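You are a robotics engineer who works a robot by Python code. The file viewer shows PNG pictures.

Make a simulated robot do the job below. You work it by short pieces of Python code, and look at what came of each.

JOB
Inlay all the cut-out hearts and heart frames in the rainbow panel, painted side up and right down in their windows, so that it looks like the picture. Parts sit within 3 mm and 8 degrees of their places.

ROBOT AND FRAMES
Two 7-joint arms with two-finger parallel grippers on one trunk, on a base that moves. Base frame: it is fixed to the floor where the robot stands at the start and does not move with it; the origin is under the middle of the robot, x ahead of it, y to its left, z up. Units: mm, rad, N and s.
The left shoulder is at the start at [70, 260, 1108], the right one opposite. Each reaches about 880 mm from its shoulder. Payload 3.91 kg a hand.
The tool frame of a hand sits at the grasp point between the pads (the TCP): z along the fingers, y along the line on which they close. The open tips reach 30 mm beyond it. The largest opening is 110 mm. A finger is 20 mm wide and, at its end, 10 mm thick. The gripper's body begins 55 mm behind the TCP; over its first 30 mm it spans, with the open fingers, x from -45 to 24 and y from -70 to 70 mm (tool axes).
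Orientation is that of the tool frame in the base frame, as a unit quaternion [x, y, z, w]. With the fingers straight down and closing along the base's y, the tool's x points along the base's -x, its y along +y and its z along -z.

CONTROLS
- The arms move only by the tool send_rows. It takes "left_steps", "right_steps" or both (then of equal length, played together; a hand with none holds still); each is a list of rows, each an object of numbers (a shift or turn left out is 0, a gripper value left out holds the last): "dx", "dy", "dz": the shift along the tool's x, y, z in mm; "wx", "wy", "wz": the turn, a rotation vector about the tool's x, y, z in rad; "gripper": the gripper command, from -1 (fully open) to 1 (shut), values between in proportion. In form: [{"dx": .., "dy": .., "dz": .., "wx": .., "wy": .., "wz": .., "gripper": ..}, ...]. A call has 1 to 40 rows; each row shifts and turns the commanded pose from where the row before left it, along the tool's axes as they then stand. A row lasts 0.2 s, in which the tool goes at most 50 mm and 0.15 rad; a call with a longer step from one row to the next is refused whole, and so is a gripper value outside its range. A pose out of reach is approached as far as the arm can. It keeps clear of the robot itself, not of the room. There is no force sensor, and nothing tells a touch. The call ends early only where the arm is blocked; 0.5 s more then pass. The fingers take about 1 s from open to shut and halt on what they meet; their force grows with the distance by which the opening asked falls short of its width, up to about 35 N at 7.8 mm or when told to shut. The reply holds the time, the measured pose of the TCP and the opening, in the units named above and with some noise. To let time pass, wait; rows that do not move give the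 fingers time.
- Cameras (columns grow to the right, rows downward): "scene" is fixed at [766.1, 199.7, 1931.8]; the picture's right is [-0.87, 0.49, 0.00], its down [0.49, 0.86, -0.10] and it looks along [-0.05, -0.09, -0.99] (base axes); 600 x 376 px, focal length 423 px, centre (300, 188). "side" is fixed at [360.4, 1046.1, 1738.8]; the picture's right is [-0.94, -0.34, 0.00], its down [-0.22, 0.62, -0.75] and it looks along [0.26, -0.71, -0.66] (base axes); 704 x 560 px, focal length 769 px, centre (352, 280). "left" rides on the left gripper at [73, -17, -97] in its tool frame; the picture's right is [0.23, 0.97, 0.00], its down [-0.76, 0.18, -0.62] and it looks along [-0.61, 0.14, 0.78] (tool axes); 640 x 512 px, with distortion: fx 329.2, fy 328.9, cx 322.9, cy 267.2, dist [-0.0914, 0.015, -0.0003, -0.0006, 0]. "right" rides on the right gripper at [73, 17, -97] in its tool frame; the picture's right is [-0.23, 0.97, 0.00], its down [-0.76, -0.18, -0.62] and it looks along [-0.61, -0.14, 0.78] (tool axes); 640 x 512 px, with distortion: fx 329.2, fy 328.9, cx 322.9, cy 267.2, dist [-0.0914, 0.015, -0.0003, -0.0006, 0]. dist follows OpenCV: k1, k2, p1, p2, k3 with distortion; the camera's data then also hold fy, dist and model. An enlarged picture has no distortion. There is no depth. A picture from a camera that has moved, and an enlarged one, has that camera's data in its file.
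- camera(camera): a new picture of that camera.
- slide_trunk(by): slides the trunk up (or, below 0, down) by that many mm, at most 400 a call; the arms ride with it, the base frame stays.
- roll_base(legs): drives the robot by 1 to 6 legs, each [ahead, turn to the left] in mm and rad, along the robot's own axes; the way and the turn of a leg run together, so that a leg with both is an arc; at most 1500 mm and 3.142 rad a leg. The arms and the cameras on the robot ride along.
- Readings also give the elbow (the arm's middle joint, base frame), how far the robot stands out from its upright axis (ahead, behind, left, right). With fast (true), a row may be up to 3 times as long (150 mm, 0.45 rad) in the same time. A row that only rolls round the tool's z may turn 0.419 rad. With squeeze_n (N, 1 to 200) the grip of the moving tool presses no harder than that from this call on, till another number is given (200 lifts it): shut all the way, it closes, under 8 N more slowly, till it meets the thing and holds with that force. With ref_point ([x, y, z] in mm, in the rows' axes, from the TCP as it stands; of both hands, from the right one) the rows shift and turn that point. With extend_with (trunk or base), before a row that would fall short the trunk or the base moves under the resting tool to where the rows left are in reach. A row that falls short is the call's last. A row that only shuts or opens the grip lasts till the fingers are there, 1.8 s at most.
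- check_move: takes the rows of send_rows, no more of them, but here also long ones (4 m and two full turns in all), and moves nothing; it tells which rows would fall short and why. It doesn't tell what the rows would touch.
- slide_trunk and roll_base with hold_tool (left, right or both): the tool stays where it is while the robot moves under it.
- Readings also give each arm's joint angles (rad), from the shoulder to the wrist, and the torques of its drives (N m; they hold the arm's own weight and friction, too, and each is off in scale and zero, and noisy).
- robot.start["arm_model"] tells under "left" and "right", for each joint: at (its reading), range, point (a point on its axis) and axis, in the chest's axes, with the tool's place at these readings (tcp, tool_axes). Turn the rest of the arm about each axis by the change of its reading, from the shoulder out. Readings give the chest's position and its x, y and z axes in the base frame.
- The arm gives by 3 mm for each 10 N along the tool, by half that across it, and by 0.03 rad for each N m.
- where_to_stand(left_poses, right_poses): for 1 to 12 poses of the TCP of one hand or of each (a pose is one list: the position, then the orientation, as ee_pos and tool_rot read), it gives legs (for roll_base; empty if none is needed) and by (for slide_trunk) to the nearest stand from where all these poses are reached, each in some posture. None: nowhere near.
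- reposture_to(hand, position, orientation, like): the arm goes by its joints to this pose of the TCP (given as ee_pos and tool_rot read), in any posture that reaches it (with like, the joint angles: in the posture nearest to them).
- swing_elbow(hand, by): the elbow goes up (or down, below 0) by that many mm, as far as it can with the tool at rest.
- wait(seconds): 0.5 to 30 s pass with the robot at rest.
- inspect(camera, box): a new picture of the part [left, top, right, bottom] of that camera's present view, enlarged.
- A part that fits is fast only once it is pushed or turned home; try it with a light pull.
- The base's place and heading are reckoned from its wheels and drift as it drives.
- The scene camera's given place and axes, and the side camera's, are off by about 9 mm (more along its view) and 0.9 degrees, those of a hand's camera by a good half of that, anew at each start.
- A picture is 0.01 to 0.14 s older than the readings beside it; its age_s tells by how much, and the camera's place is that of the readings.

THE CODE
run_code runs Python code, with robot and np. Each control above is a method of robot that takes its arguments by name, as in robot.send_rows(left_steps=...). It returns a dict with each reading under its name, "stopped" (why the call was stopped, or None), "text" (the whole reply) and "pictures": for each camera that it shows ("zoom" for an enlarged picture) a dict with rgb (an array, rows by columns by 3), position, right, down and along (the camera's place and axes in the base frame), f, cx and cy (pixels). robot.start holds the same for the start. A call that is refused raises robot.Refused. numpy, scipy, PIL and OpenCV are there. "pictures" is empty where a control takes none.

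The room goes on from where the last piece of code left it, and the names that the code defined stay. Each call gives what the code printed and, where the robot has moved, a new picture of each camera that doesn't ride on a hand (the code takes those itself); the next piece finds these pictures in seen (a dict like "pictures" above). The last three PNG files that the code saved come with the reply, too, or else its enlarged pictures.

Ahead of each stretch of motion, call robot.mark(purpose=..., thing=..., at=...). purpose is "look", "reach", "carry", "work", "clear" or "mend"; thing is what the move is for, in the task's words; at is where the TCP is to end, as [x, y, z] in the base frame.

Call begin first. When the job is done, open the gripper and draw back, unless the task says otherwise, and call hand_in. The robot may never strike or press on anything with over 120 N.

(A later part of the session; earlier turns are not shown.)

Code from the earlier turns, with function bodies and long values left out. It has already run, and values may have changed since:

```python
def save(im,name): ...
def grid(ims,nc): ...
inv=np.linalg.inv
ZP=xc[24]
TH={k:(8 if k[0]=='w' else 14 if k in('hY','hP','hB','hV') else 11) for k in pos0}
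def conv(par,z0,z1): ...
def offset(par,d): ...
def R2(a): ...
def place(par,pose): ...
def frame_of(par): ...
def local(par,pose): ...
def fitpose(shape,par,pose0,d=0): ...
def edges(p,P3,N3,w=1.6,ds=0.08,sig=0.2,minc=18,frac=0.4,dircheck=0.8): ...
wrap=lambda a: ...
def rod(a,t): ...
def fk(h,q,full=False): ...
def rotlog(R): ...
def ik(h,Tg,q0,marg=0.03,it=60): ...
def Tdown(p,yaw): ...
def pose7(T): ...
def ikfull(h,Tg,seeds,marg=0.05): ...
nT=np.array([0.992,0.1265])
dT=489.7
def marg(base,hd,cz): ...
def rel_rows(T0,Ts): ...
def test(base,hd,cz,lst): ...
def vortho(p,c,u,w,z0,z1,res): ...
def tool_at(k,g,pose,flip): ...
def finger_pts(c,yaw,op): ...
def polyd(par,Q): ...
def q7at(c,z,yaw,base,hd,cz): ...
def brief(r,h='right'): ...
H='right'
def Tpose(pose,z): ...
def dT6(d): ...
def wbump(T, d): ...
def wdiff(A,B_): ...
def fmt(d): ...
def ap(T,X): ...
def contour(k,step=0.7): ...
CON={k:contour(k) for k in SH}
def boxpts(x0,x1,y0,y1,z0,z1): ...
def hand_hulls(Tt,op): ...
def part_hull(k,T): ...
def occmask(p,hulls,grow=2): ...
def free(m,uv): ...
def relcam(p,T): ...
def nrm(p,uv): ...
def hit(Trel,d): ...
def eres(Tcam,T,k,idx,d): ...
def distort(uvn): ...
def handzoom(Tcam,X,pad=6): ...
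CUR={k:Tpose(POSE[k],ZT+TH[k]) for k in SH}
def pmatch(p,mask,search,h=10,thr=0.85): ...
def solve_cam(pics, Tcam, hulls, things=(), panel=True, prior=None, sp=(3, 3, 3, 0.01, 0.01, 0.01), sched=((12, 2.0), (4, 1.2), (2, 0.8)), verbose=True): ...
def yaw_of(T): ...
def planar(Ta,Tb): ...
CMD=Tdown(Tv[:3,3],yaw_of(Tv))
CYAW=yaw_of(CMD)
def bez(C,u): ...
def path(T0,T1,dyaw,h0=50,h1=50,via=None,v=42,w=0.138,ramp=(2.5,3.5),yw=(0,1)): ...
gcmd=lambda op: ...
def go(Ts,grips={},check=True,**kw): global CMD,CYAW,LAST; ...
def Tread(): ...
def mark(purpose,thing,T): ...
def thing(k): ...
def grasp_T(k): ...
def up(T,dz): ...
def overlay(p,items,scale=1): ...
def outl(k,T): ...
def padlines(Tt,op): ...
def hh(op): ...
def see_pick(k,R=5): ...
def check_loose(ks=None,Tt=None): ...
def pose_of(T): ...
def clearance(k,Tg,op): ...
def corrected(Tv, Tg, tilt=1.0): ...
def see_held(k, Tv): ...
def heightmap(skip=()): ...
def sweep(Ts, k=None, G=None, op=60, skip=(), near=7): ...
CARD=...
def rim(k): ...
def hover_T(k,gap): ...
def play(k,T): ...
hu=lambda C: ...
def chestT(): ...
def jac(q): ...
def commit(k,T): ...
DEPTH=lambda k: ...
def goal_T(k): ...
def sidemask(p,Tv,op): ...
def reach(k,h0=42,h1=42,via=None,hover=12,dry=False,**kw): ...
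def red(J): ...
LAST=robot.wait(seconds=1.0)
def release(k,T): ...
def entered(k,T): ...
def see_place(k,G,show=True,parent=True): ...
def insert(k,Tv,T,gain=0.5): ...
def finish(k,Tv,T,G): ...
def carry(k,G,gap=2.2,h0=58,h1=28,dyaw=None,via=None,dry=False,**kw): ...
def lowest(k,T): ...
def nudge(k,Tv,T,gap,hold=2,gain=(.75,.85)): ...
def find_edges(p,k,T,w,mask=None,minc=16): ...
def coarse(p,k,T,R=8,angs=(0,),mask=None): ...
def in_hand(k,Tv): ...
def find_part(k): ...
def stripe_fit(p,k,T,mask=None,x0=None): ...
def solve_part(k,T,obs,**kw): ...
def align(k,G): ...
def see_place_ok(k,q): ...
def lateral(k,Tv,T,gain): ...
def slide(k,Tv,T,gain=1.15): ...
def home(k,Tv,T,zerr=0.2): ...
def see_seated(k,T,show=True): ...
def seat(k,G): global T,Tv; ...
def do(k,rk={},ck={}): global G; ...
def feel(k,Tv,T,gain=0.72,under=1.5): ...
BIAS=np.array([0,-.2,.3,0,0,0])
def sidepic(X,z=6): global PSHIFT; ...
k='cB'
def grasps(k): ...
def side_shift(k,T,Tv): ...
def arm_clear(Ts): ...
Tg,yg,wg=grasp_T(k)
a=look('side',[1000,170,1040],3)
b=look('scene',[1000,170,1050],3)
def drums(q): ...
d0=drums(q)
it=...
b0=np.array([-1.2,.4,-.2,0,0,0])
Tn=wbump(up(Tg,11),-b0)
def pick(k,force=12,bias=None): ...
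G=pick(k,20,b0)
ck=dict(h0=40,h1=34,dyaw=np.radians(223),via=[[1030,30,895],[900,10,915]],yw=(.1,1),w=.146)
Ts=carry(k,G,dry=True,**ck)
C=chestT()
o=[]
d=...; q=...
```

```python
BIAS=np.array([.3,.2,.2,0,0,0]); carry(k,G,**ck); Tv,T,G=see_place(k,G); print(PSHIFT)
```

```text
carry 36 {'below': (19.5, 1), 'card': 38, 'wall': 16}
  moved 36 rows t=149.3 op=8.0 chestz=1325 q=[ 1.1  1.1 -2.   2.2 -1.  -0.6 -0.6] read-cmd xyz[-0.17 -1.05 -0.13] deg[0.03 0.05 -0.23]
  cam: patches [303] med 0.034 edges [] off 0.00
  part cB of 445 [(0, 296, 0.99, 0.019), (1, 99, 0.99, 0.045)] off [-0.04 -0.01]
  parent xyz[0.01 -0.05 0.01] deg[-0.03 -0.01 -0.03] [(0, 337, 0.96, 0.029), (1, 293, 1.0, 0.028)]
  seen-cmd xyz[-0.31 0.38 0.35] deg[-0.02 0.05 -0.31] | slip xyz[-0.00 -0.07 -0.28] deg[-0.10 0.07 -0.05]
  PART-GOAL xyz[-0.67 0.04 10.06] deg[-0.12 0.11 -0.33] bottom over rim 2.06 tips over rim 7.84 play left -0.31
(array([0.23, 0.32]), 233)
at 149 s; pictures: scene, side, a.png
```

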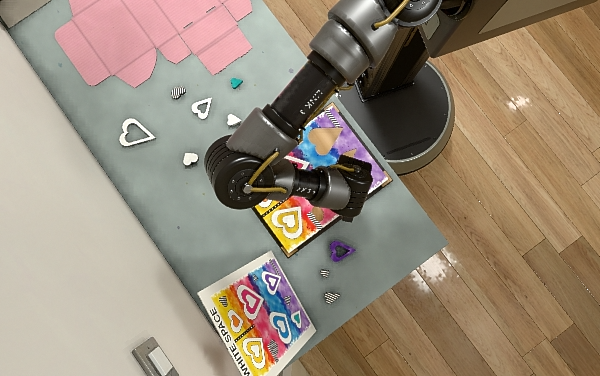

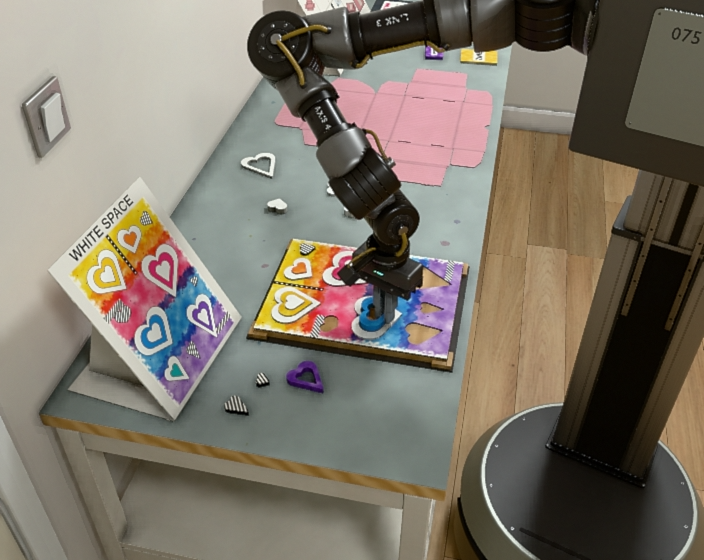

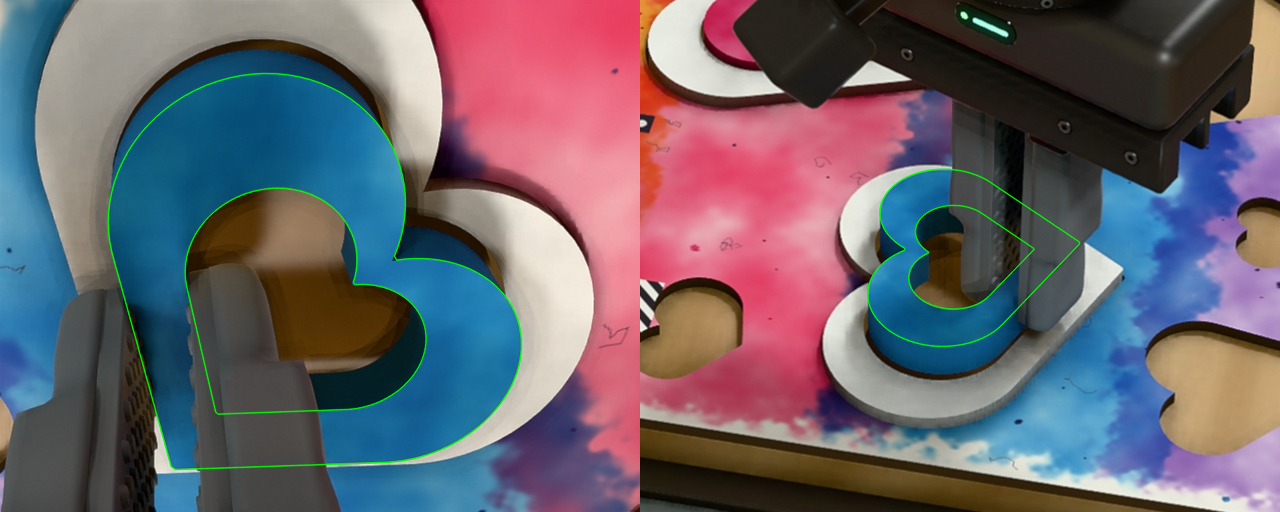

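```python
def reach(k,h0=42,h1=42,via=None,hover=12,dry=False,**kw):
    Tg,yg,wg=grasp_T(k); Tn=wbump(up(Tg,hover),-BIAS); Ts=path(CMD,Tn,yg-CYAW,h0,h1,via,**kw); op=min(110,wg+10)
    sw=sweep(Ts,None,None,op); sw2=sweep(Ts,None,None,LAST['right_opening']); cl=clearance(k,Tg,op); print('  reach',k,len(Ts),'yaw %.0f->%.0f'%(np.degrees(CYAW),np.degrees(yg)),sw,sw2['below'],'finger room',cl)
    if dry: return Ts
    assert min(sw['below'][0],sw2['below'][0])>6 and sw['card']>10 and sw['wall']>8 and cl[0]>3
    i=[n for n,T in enumerate(Ts) if T[2,3]-30>ZP+14][0]+3
    mark('reach',thing(k),Tg); return go(Ts,{i:gcmd(op)},squeeze_n=200)
G=seat(k,G)
```

```text
cam: patches [301] med 0.033 edges [] off 0.00
  part cB of 445 [(0, 296, 0.99, 0.018), (1, 100, 0.98, 0.049)] off [-0.04 -0.01]
  parent xyz[-0.00 0.00 0.01] deg[-0.03 -0.01 0.00] [(0, 337, 0.96, 0.026), (1, 293, 1.0, 0.029)]
  seen-cmd xyz[-0.31 0.39 0.35] deg[-0.02 0.05 -0.31] | slip xyz[-0.00 -0.01 -0.02] deg[-0.02 0.01 0.00]
  PART-GOAL xyz[-0.67 0.03 10.04] deg[-0.14 0.13 -0.34] bottom over rim 2.04 tips over rim 7.84 play left -0.31
  feel xyz[0.49 -0.04 -3.54] deg[0.00 0.00 0.14]
  moved 4 rows t=150.2 op=8.0 chestz=1325 q=[ 1.1  1.1 -2.   2.2 -1.  -0.6 -0.6] read-cmd xyz[0.45 -0.23 0.81] deg[0.03 0.05 0.21]
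  seen-cmd xyz[-0.63 0.69 1.14] deg[-0.01 0.06 0.06] | slip xyz[-0.00 -0.01 -0.02] deg[-0.02 0.01 0.02]
  PART-GOAL xyz[-0.46 0.46 7.26] deg[-0.16 0.15 0.19] bottom over rim -0.74 tips over rim 5.09 play left -0.24
  entered -0.62
  moved 2 rows t=150.9 op=8.0 chestz=1325 q=[ 1.1  1.1 -2.   2.2 -1.  -0.6 -0.6] read-cmd xyz[1.55 1.25 -0.59] deg[0.03 0.05 0.21]
  moved 1 rows t=151.5 op=15.0 chestz=1325 q=[ 1.1  1.1 -2.   2.2 -1.  -0.6 -0.6] read-cmd xyz[1.55 1.35 -0.69] deg[0.03 0.05 0.21]
  SEATED? cB xyz[-0.18 0.34 0.01] deg[-0.06 0.08 0.02] edge height -0.04..0.07 play 0.05 [(0, 356, 1.0, 0.02), (1, 141, 1.0, 0.039)] of 445 | seen-cmd xyz[-0.40 1.15 0.07] deg[-0.06 0.03 0.02]
at 152 s; pictures: scene, side, a.png
```

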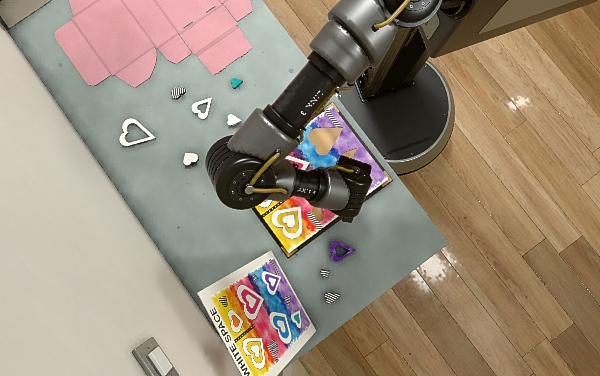

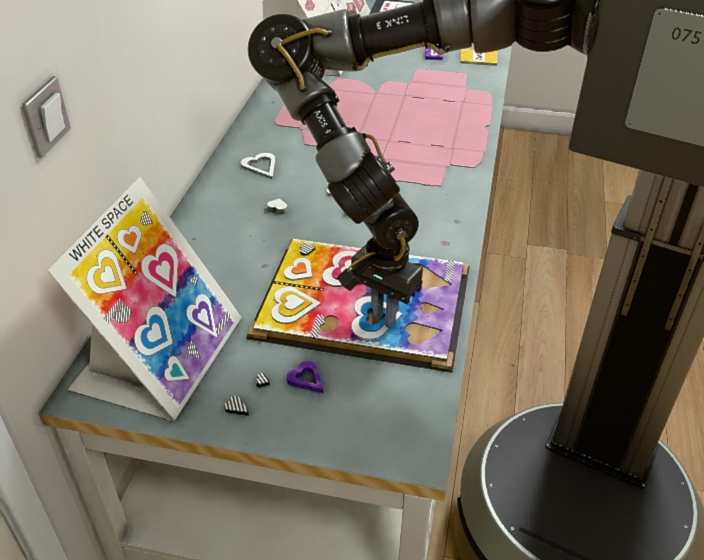

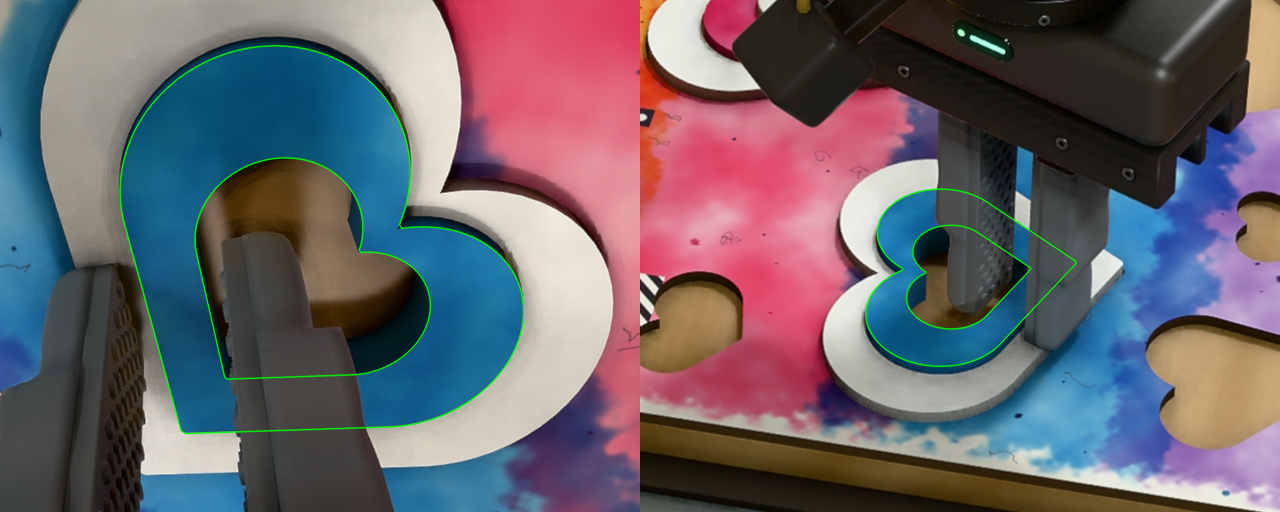

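```python
BIAS=np.array([-.1,.2,.3,0,0,0])
k='hB'; do(k,dict(h0=44,h1=48),dict(h0=70,h1=34))
```

```text
reach hB 14 yaw 255->229 {'below': (14.5, 1), 'card': 148, 'wall': 112} (14.4, 1) finger room (78.6, 'wV')
  moved 14 rows t=154.8 op=47.1 chestz=1321 q=[ 1.   1.7 -2.3  1.4 -0.3  0.2 -1.2] read-cmd xyz[2.45 0.96 1.01] deg[0.12 0.30 0.29]
  cam: patches [88] med 0.084 edges [('hB', 157, 0.057), ('hB', 157, 0.051)] off -0.10
  coarse 0.74 seen-cmd xyz[0.03 1.34 0.04] deg[0.26 0.34 0.22] seen-read xyz[-2.42 0.37 -0.97] deg[0.15 0.03 -0.07]
  moved 4 rows t=157.1 op=35.6 chestz=1327 q=[ 1.   1.7 -2.3  1.4 -0.2  0.2 -1.1] read-cmd xyz[1.02 1.06 0.55] deg[0.02 0.51 0.14]
  width 36.6 opening 35.6
  part hB of 157 [(0, 113, 0.81, 0.054)] off [-0.1]
  in hand: score 0.51 shift xyz[-0.02 0.43 -0.34] deg[0.09 -0.17 0.67] depth 3.26
  carry 20 {'below': (19.9, 13), 'card': 180, 'wall': 113}
  moved 20 rows t=161.4 op=35.6 chestz=1326 q=[ 1.   1.2 -1.7  2.2 -1.1 -0.5  1.1] read-cmd xyz[0.90 1.39 0.30] deg[0.06 0.18 0.23]
  cam: patches [441] med 0.042 edges [] off 0.00
  part hB of 157 [(0, 113, 0.81, 0.042), (1, 34, 1.0, 0.068)] off [-0.   -0.01]
  parent xyz[0.00 0.02 -0.00] deg[0.00 -0.00 0.02] [(0, 207, 0.99, 0.011), (1, 187, 0.99, 0.038)]
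  seen-cmd xyz[0.22 1.29 1.11] deg[0.09 0.11 0.14] | slip xyz[0.32 -0.46 0.51] deg[0.05 -0.01 0.30]
  PART-GOAL xyz[0.59 0.66 14.51] deg[0.14 0.10 0.42] bottom over rim 3.51 tips over rim 12.06 play left -0.43
  feel xyz[-0.40 -0.49 -5.01] deg[0.00 0.00 -0.22]
  moved 4 rows t=162.3 op=35.6 chestz=1326 q=[ 1.   1.2 -1.7  2.2 -1.1 -0.6  1.1] read-cmd xyz[0.18 0.49 2.11] deg[0.25 0.01 -0.02]
  seen-cmd xyz[-0.73 0.06 1.85] deg[0.13 0.09 -0.15] | slip xyz[0.02 0.08 0.12] deg[-0.22 -0.06 -0.19]
  PART-GOAL xyz[-0.75 -0.99 10.36] deg[-0.04 0.02 -0.29] bottom over rim -0.64 tips over rim 7.79 play left -0.75
  entered -0.63
  moved 3 rows t=163.2 op=35.9 chestz=1326 q=[ 1.   1.2 -1.7  2.2 -1.  -0.6  1.1] read-cmd xyz[-0.16 -0.65 0.31] deg[0.17 0.15 -0.11]
  moved 1 rows t=163.8 op=42.7 chestz=1326 q=[ 1.   1.2 -1.7  2.2 -1.  -0.6  1.1] read-cmd xyz[0.04 -0.55 0.31] deg[0.17 0.15 -0.11]
  SEATED? hB xyz[-0.54 -1.05 -0.14] deg[0.17 0.05 -0.41] edge height -0.20..-0.07 play -0.68 [(0, 157, 0.97, 0.015), (1, 57, 1.0, 0.025)] of 157 | seen-cmd xyz[-0.19 -0.80 0.06] deg[0.04 0.17 -0.23]
at 164 s; pictures: scene, side, g.png, a.png
```

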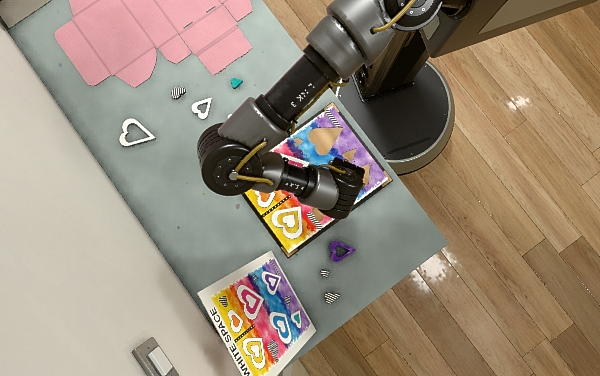

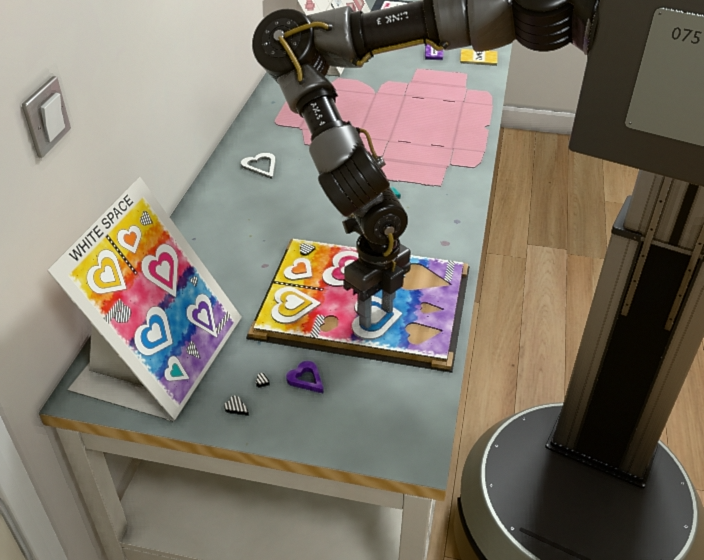

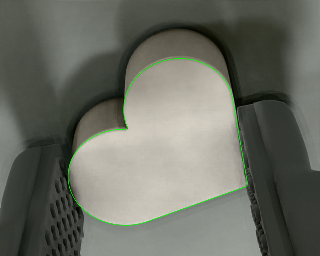

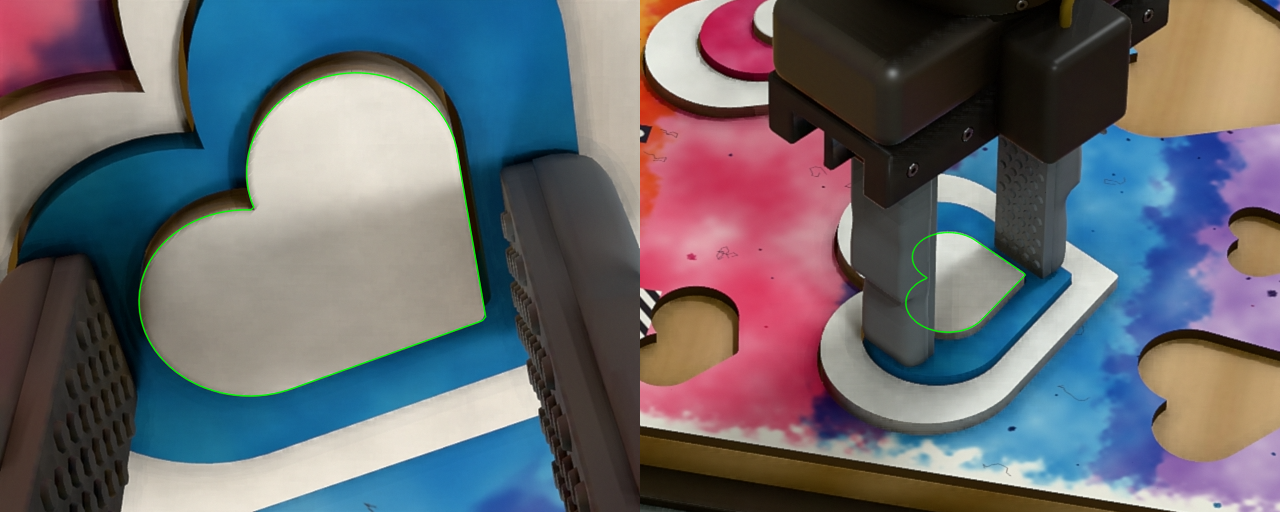

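```python
def feel(k,Tv,T,under=1.5):
    gap=T[2,3]-TH[k]-rim(k); d=lateral(k,Tv,T,1.0); e=wdiff(Tv,CMD); d[:2]+=e[:2]-(e[:2]*[.6,.5]+[-.2,-.1]); zs=([gap-.9] if gap>1.2 else [max(gap,0)*.3])+[gap+.2,gap+under,gap+under]
    print('  feel',fmt(np.r_[d[:2],-zs[-1],0,0,d[5]])); return go([wbump(CMD,np.r_[d[:2],-z,0,0,d[5]]) for z in zs],check=False)
BIAS=np.array([-.2,.1,.3,0,0,0])
k='wV'; reach(k,44,44); G=pick(k)
for h1 in (34,22):
    Ts=carry(k,G,h0=66,h1=h1,dry=True); print(robot.check_move(right_steps=rel_rows(CMD,Ts))['text'][:300])
```

```text
reach wV 18 yaw 154->110 {'below': (15.1, 1), 'card': 174, 'wall': 46} (9.1, 1) finger room (97.5, 's2')
  moved 18 rows t=169.0 op=85.1 chestz=1326 q=[-0.5  1.2 -1.1  0.2  0.1  1.   1. ] read-cmd xyz[0.79 -0.58 -0.29] deg[0.07 0.09 0.09]
  cam: patches [] med 0.000 edges [('wV', 730, 0.039), ('wV', 730, 0.052)] off -0.00
  coarse 0.86 seen-cmd xyz[-0.50 -1.01 0.13] deg[0.01 0.12 -0.04] seen-read xyz[-1.29 -0.43 0.43] deg[-0.05 0.02 -0.12]
  moved 4 rows t=169.8 op=85.1 chestz=1324 q=[-0.5  1.2 -1.1  0.2  0.   1.   0.9] read-cmd xyz[1.27 4.55 4.61] deg[0.01 0.41 0.16]
  width 74.6 opening 85.1
Traceback (most recent call last):
  File "code80", line 6, in <module>
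    k='wV'; reach(k,44,44); G=pick(k)
                              ~~~~^^^
  File "code75", line 13, in pick
    op=LAST['right_opening']; print('  width %.1f opening %.1f'%(wg,op)); assert abs(op-wg+1)<2
                                                                                 ^^^^^^^^^^^^^^
AssertionError
at 170 s; pictures: scene, side, 656_zoom.png, 657_zoom.png, 658_zoom.png
```

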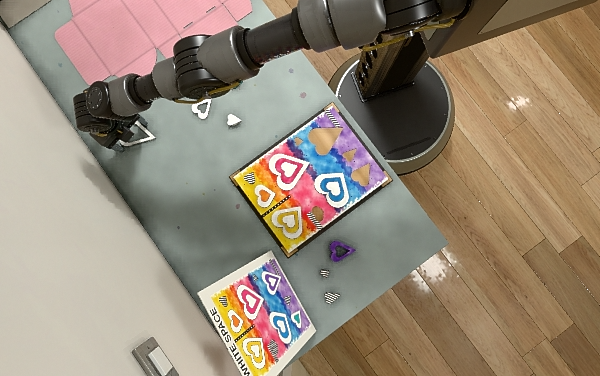

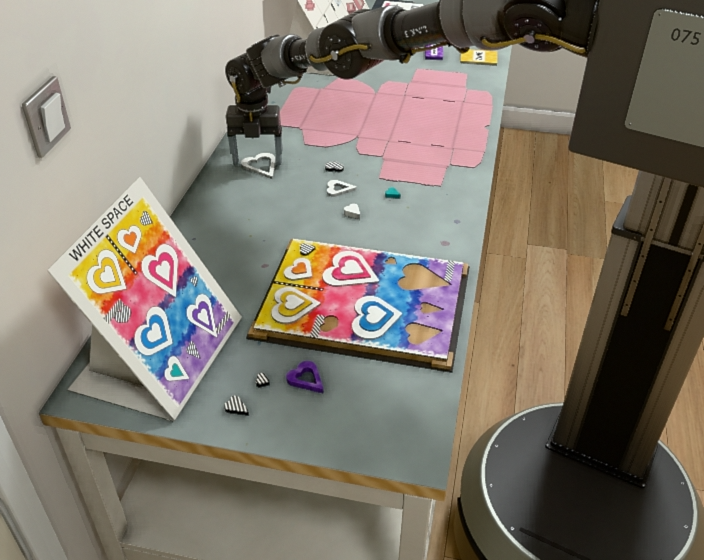

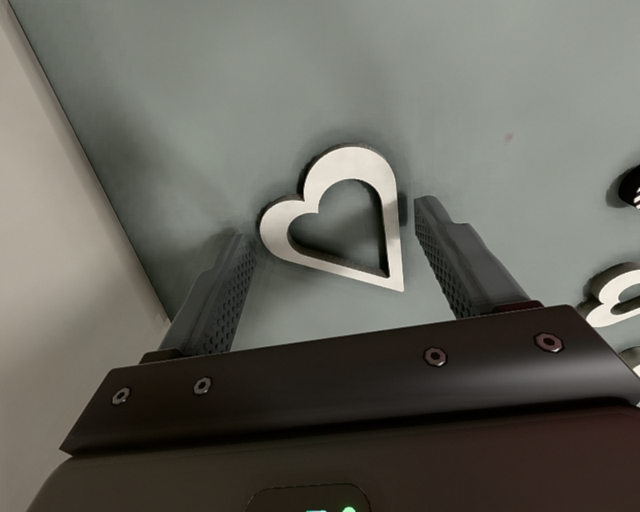

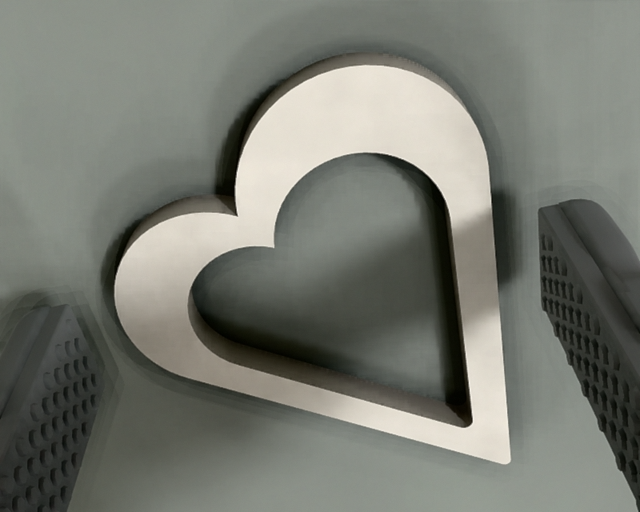

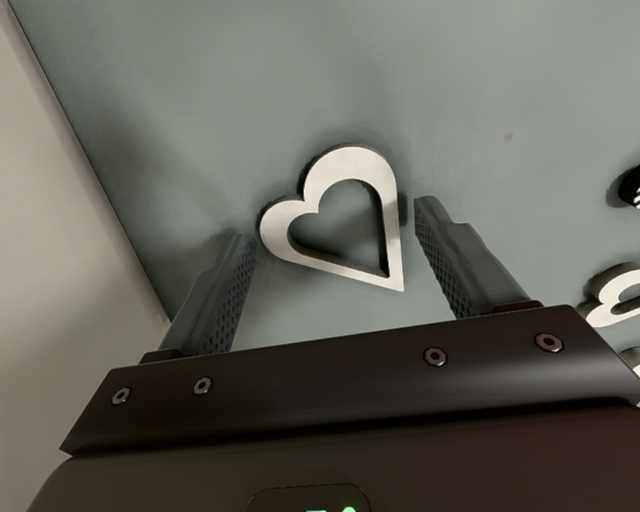

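```python
print(LAST['text'][:400]); print([l for l in LAST['text'].split('\n') if ':' not in l[:30] or 'short' in l])
Tv,pz,pw=see_pick(k,4); Tg,yg,wg=grasp_T(k); print('to target',fmt(wdiff(Tg,Tv)))
print(robot.check_move(right_steps=rel_rows(Tv,[Tg]))['text'][:400]); save(np.zeros((8,8,3),np.uint8),'a.png')
```

```text
time: 169.8
left_ee_pos: [-116.8, 491.2, 1339.8]
left_tool_rot: [-0.652, 0.758, 0.001, 0.0]
left_opening: 110.1
left_joint angles: [2.548, 0.574, -2.424, 1.51, -1.454, 0.777, 2.199]
left_joint torques: [16.92, -7.12, 6.19, -6.53, 0.03, 0.05, -0.03]
left_elbow: [-208.6, 259.8, 1582.8]
right_ee_pos: [1051.1, -245.4, 837.3]
right_tool_rot: [0.821, -0.571, -0.003, 0.002]
right_opening: 85.1
right_join
['right hand out of reach, approached as far as the arm can: row 3 (row 3: the arm is stretched; short by 4.0 mm and 0.0 rad)', "right joints allow a turn about the tool's z of: [2.269, -4.014]"]
  cam: patches [] med 0.000 edges [('wV', 730, 0.037), ('wV', 730, 0.046)] off -0.01
  coarse 0.87 seen-cmd xyz[-1.72 3.10 5.20] deg[-0.04 0.39 0.09] seen-read xyz[-2.99 -1.44 0.60] deg[-0.06 -0.03 -0.07]
to target xyz[1.34 -3.67 -5.00] deg[0.04 -0.39 -0.11]
right hand would fall short: row 1 (row 1: the arm is stretched; short by 6.0 mm and 0.0 rad; the last pose is in reach with the trunk moved by -50.0 mm; with extend_with the robot looks for a place from which the rows are in reach)
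at 170 s; pictures: scene, side, a.png
```

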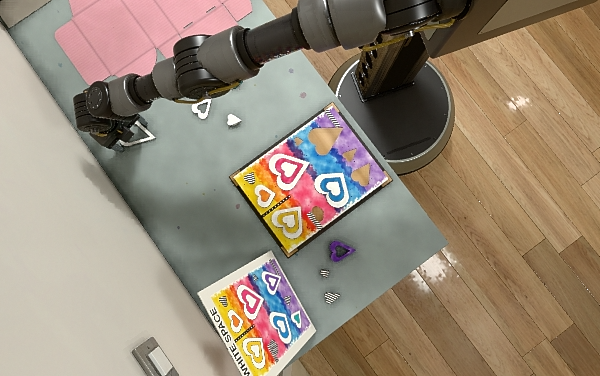

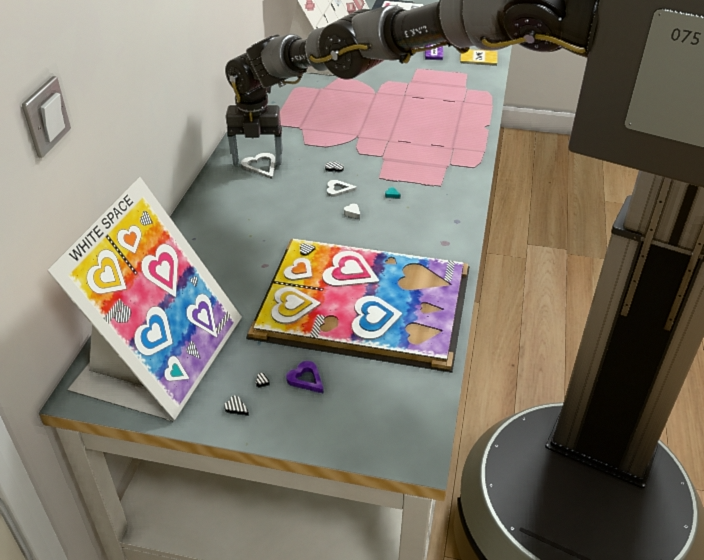

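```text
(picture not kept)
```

```python
mark('reach',thing(k),Tg); LAST=robot.slide_trunk(by=-30,hold_tool='right'); brief(LAST)
Tv,pz,pw=see_pick(k,4); print('to target',fmt(wdiff(Tg,Tv)))
CMD=Tv.copy(); d=wdiff(Tg,Tv); d[3:5]*=.5
Ts=[wbump(CMD,d*np.array([a,a,f,a,a,a])) for a,f in ((.7,.4),(1,.9),(1,1))]; go(Ts)
Tv,pz,pw=see_pick(k,4); print('to target',fmt(wdiff(Tg,Tv))); save(pw['rgb'],'a.png')
```

```text
t 171.1 stopped None pos [1049.5, -246.4, 837.8] rot [0.821, -0.571, -0.002, 0.001] op 85.1 q [-0.805, 1.332, -0.833, 0.538, 0.12, 0.867, 0.998] chest [193.1, -75.4, 1297.1] base [195.3, -75.0, 1.42]
  cam: patches [] med 0.000 edges [('wV', 730, 0.036), ('wV', 730, 0.047)] off -0.01
  coarse 0.87 seen-cmd xyz[-1.22 3.06 5.84] deg[-0.08 0.23 0.07] seen-read xyz[-0.88 -0.50 0.74] deg[-0.12 -0.02 -0.09]
to target xyz[0.84 -3.63 -5.64] deg[0.08 -0.23 -0.09]
  moved 3 rows t=171.8 op=85.1 chestz=1297 q=[-0.7  1.3 -0.9  0.5  0.1  0.9  1. ] read-cmd xyz[1.21 1.12 -1.29] deg[0.15 0.23 0.18]
  cam: patches [] med 0.000 edges [('wV', 730, 0.037), ('wV', 730, 0.05)] off -0.01
  coarse 0.84 seen-cmd xyz[-0.22 -0.59 -0.02] deg[0.01 0.15 0.10] seen-read xyz[-1.43 -1.71 1.27] deg[-0.13 -0.08 -0.08]
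to target xyz[0.22 0.59 0.02] deg[0.02 -0.27 -0.10]
at 172 s; pictures: scene, side, a.png
```

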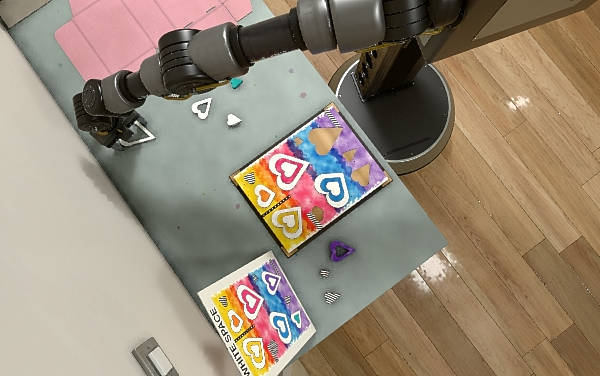

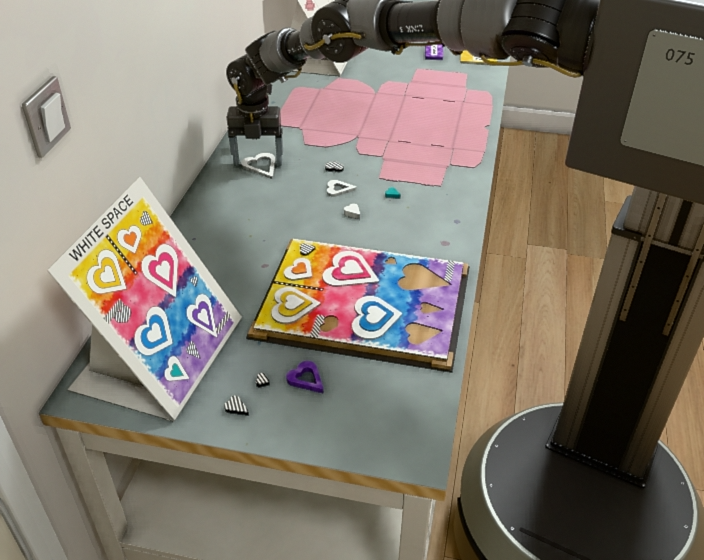

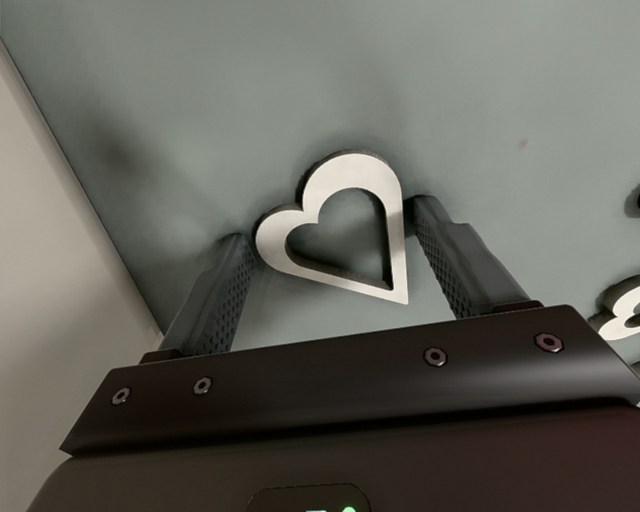

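```python
go([CMD.copy()],{0:1.0},check=False,squeeze_n=12); print(wg,LAST['right_opening']); assert abs(LAST['right_opening']-wg+1)<2
G=in_hand(k,Tv)
mark('carry',thing(k),goal_T(k)@inv(G)); z0=LAST['chest position'][2]; LAST=robot.slide_trunk(by=52); brief(LAST); CMD=up(CMD,52); print(LAST['chest position'][2]-z0,fmt(wdiff(Tread(),CMD)))
Ts=carry(k,G,gap=5,h0=0,h1=30,dry=True); print(robot.check_move(right_steps=rel_rows(CMD,Ts))['text'][:300])
carry(k,G,gap=5,h0=0,h1=30); Tv,T,G=see_place(k,G)
```

```text
moved 1 rows t=173.2 op=73.5 chestz=1297 q=[-0.7  1.3 -0.9  0.5  0.1  0.9  1. ] read-cmd xyz[1.31 1.01 -1.29] deg[0.08 0.14 0.18]
74.57051102752322 73.5
  part wV of 730 [(0, 646, 1.0, 0.018)] off [-0.05]
  in hand: score 0.75 shift xyz[-0.24 -0.83 1.13] deg[0.04 -0.01 0.02] depth 4.52
t 174.4 stopped None pos [1052.2, -250.4, 884.3] rot [0.821, -0.571, -0.002, 0.001] op 73.5 q [-0.763, 1.309, -0.836, 0.49, 0.068, 0.895, 0.946] chest [192.6, -75.6, 1345.6] base [195.3, -75.0, 1.42]
48.5 xyz[2.70 0.10 -0.59] deg[0.08 0.14 0.18]
  carry 22 {'below': (24.2, 14), 'card': 256, 'wall': 51}
every row is in reach
  carry 22 {'below': (24.2, 14), 'card': 256, 'wall': 51}
  moved 22 rows t=179.1 op=73.5 chestz=1343 q=[-0.3  1.2 -0.5  2.3 -1.1 -0.9  0.9] read-cmd xyz[0.95 -1.44 1.26] deg[0.13 -0.13 -0.05]
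  cam: patches [247] med 0.051 edges [] off 0.00
  part wV of 730 [(0, 648, 1.0, 0.024), (1, 382, 0.99, 0.061)] off [-0.05 -0.  ]
  seen-cmd xyz[-0.13 -1.27 0.67] deg[0.11 -0.12 -0.19] | slip xyz[0.02 -0.02 -0.45] deg[-0.03 0.01 -0.02]
  PART-GOAL xyz[0.13 -1.31 9.05] deg[0.08 -0.11 -0.21] bottom over rim 4.90 tips over rim 7.11 play left -0.86
at 179 s; pictures: scene, side, g.png, a.png
```

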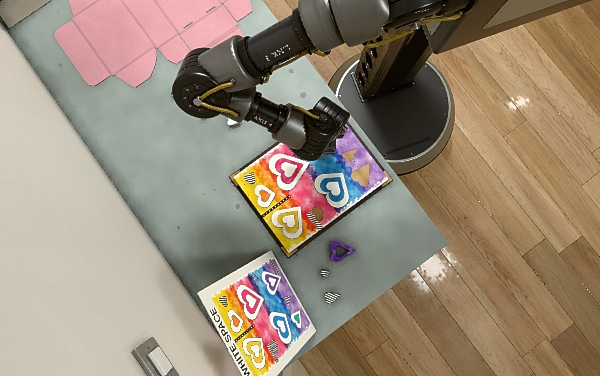

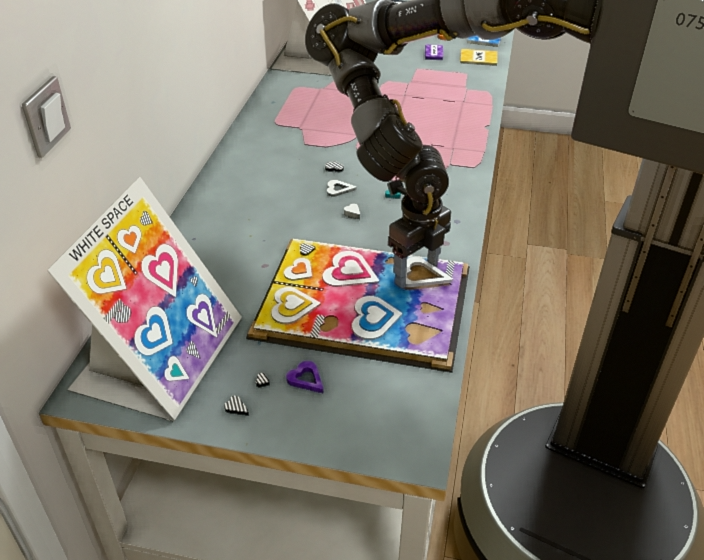

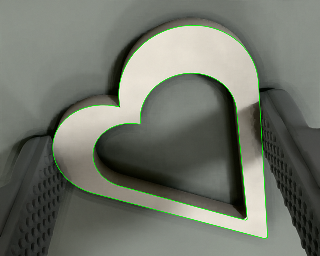

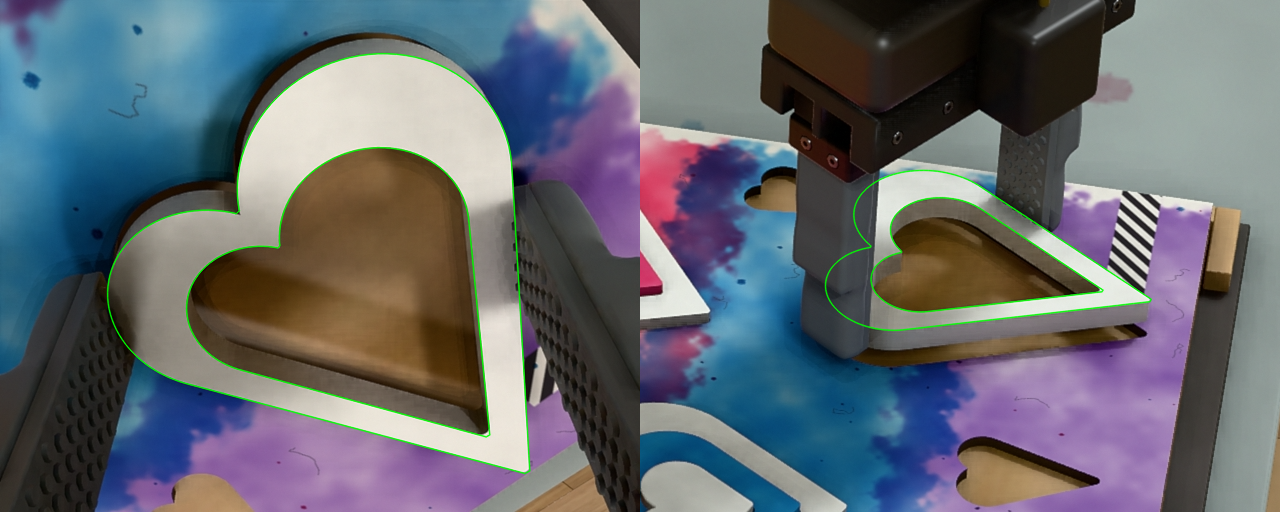

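```python
e1=wdiff(Tv,CMD); nudge(k,Tv,T,1.5); Tv,T,G=see_place(k,G,False); e2=wdiff(Tv,CMD)
sh=(e1*.4+e2*.6-np.array([-.1,-.1,.3,0,0,0]))[:3]*.8; CMD[:3,3]+=sh; print('command re-based by',sh)
G=seat(k,G)
```

```text
nudge xyz[-0.11 1.11 -3.40] deg[0.00 0.00 0.01]
  moved 3 rows t=179.8 op=73.5 chestz=1343 q=[-0.3  1.2 -0.5  2.3 -1.1 -0.9  0.9] read-cmd xyz[-0.74 -2.03 -0.74] deg[0.13 -0.13 -0.06]
  seen-cmd xyz[-0.28 -0.98 0.25] deg[0.14 -0.09 -0.22] | slip xyz[-0.04 0.02 -0.09] deg[0.02 0.03 0.01]
  PART-GOAL xyz[-0.18 0.12 5.15] deg[0.13 -0.05 -0.23] bottom over rim 1.00 tips over rim 3.30 play left 0.08
command re-based by [-0.097 -0.795  0.096]
  cam: patches [243] med 0.049 edges [] off 0.00
  part wV of 730 [(0, 648, 1.0, 0.027), (1, 382, 0.99, 0.08)] off [-0.04 -0.  ]
  seen-cmd xyz[-0.19 -0.18 0.15] deg[0.14 -0.10 -0.22] | slip xyz[0.00 -0.00 -0.00] deg[0.00 0.00 0.00]
  PART-GOAL xyz[-0.18 0.12 5.14] deg[0.13 -0.06 -0.23] bottom over rim 0.99 tips over rim 3.30 play left 0.09
  feel xyz[0.30 -0.13 -2.49] deg[0.00 0.00 0.03]
  moved 4 rows t=180.7 op=73.5 chestz=1343 q=[-0.3  1.2 -0.5  2.3 -1.1 -0.9  0.9] read-cmd xyz[1.07 -0.03 -0.65] deg[0.13 -0.13 0.39]
  seen-cmd xyz[-0.54 -0.12 0.36] deg[0.14 -0.09 0.25] | slip xyz[-0.04 0.03 -0.12] deg[0.11 0.03 -0.01]
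  PART-GOAL xyz[-0.24 0.02 2.74] deg[0.24 -0.02 0.27] bottom over rim -1.41 tips over rim 1.02 play left 0.26
  entered -1.24
  moved 2 rows t=181.4 op=73.5 chestz=1343 q=[-0.3  1.2 -0.5  2.3 -1.1 -0.9  0.9] read-cmd xyz[0.16 0.01 -0.04] deg[0.24 -0.15 0.57]
  moved 1 rows t=182.0 op=80.6 chestz=1343 q=[-0.3  1.2 -0.5  2.3 -1.1 -0.9  0.9] read-cmd xyz[0.37 0.21 -0.04] deg[0.38 -0.07 0.10]
  SEATED? wV xyz[0.38 0.04 -0.04] deg[0.04 0.08 -0.12] edge height -0.10..0.05 play 0.12 [(0, 730, 1.0, 0.029), (1, 417, 1.0, 0.038)] of 730 | seen-cmd xyz[0.13 -0.20 -0.00] deg[0.22 -0.07 0.01]
at 182 s; pictures: scene, side, a.png
```

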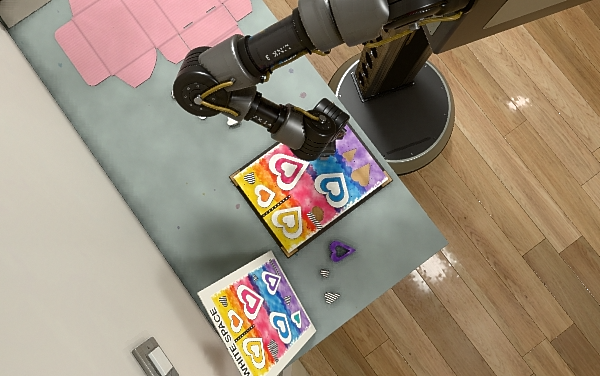

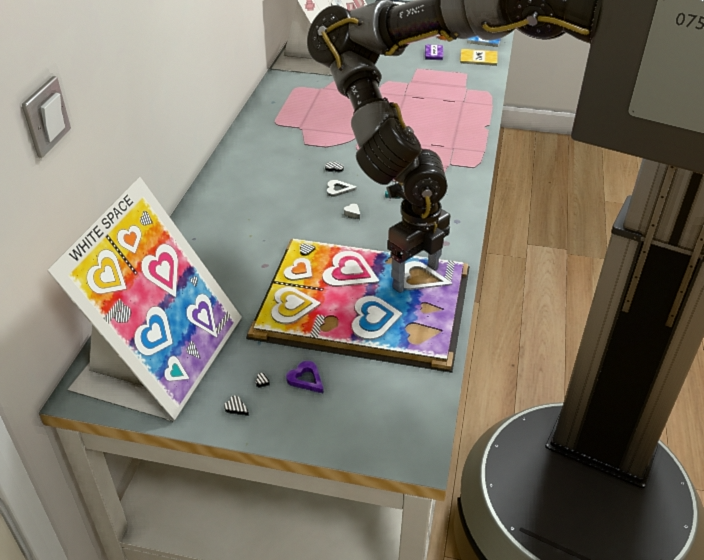

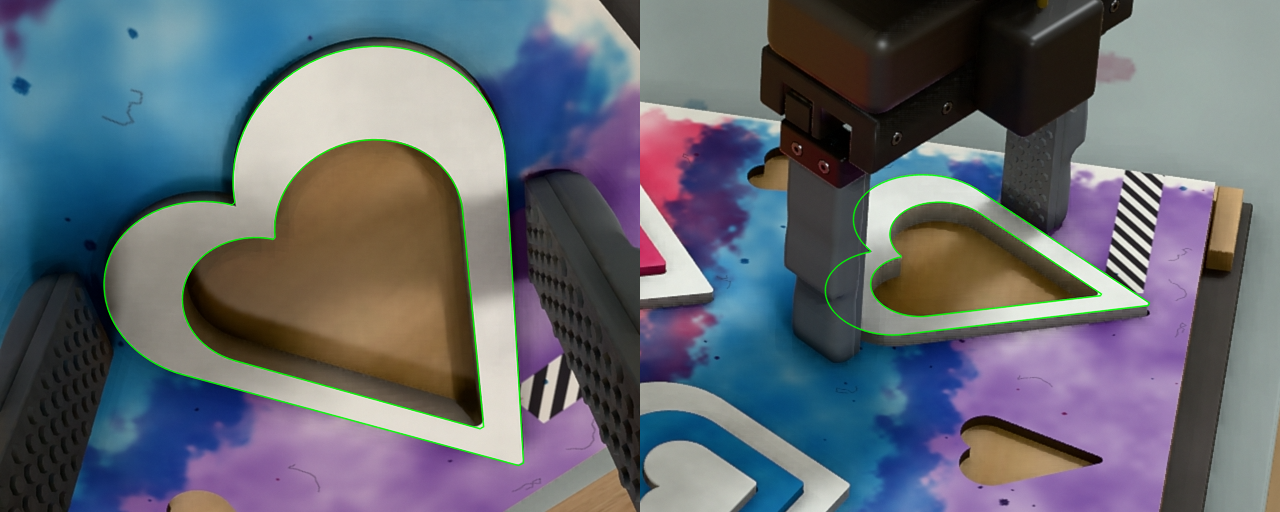

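```python
reach0=reach
def reach(k,h0=42,h1=42,via=None,**kw):
    Ts=reach0(k,h0,h1,via,dry=True,**kw); tx=robot.check_move(right_steps=rel_rows(CMD,Ts+[up(grasp_T(k)[0],-3)]))['text']
    if 'every row is in reach' not in tx: raise RuntimeError(tx)
    return reach0(k,h0,h1,via,**kw)
BIAS=np.array([-.1,0,.3,0,0,0])
k='cV'; do(k,dict(h0=40,h1=52),dict(h0=70,h1=30))
```

```text
reach cV 11 yaw 152->183 {'below': (14.4, 1), 'card': 108, 'wall': 285} (14.4, 1) finger room (37.3, 's3')
  reach cV 11 yaw 152->183 {'below': (14.4, 1), 'card': 108, 'wall': 285} (14.4, 1) finger room (37.3, 's3')
  moved 11 rows t=184.7 op=60.9 chestz=1348 q=[ 0.8  1.  -1.3  1.5 -1.2 -0.4  0.2] read-cmd xyz[-0.96 0.30 0.41] deg[0.46 -0.11 0.14]
  cam: patches [101] med 0.051 edges [('cV', 462, 0.036), ('cV', 462, 0.047)] off -0.01
  coarse 0.75 seen-cmd xyz[-1.16 -0.31 1.59] deg[0.36 -0.25 -0.03] seen-read xyz[-0.21 -0.61 1.18] deg[-0.10 -0.14 -0.17]
  moved 4 rows t=186.9 op=50.0 chestz=1348 q=[ 0.8  1.  -1.3  1.5 -1.2 -0.4  0.2] read-cmd xyz[-0.49 0.70 -0.22] deg[0.34 0.01 0.13]
  width 50.7 opening 50.0
  part cV of 462 [(0, 405, 0.99, 0.016)] off [-0.03]
  in hand: score 0.60 shift xyz[-0.61 0.06 1.09] deg[-0.16 0.05 0.27] depth 4.69
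  carry 16 {'below': (20.4, 9), 'card': 104, 'wall': 284}
  moved 16 rows t=190.2 op=50.0 chestz=1348 q=[ 0.3  1.3 -1.4  2.3 -0.7 -0.9 -0.1] read-cmd xyz[2.11 0.23 0.36] deg[0.11 -0.19 -0.06]
  cam: patches [359] med 0.050 edges [] off 0.00
  part cV of 462 [(0, 402, 0.99, 0.018), (1, 198, 0.98, 0.034)] off [-0.04  0.  ]
  parent xyz[0.01 -0.03 0.01] deg[0.00 0.01 0.02] [(0, 238, 0.98, 0.019), (1, 305, 0.99, 0.047)]
  seen-cmd xyz[0.29 0.60 -0.23] deg[0.13 -0.23 -0.16] | slip xyz[-0.02 -0.01 -0.12] deg[-0.07 -0.01 0.02]
  PART-GOAL xyz[0.46 0.69 9.53] deg[0.06 -0.24 -0.16] bottom over rim 1.53 tips over rim 6.26 play left -0.41
  feel xyz[-0.19 -0.30 -3.03] deg[0.00 0.00 0.00]
  moved 4 rows t=191.2 op=50.0 chestz=1348 q=[ 0.2  1.3 -1.4  2.3 -0.7 -0.9 -0.1] read-cmd xyz[1.49 -0.95 0.49] deg[0.11 -0.19 -0.06]
  seen-cmd xyz[0.07 0.10 0.01] deg[0.14 -0.24 -0.15] | slip xyz[-0.00 -0.00 0.01] deg[0.04 0.02 0.00]
  PART-GOAL xyz[0.05 -0.10 6.75] deg[0.11 -0.24 -0.16] bottom over rim -1.25 tips over rim 3.47 play left 0.29
  entered -1.12
  moved 2 rows t=191.9 op=50.0 chestz=1348 q=[ 0.3  1.3 -1.5  2.3 -0.7 -0.9 -0.1] read-cmd xyz[0.15 0.62 0.01] deg[0.11 -0.19 -0.06]
  moved 1 rows t=192.5 op=57.0 chestz=1348 q=[ 0.3  1.3 -1.5  2.3 -0.7 -0.9 -0.1] read-cmd xyz[0.15 0.72 0.01] deg[0.03 -0.33 0.05]
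  SEATED? cV xyz[-0.54 -0.37 -0.01] deg[0.00 0.02 0.06] edge height -0.02..0.01 play -0.14 [(0, 462, 0.99, 0.022), (1, 238, 0.99, 0.051)] of 462 | seen-cmd xyz[-0.34 0.50 0.06] deg[0.01 -0.27 -0.11]
at 193 s; pictures: scene, side, g.png, a.png
```

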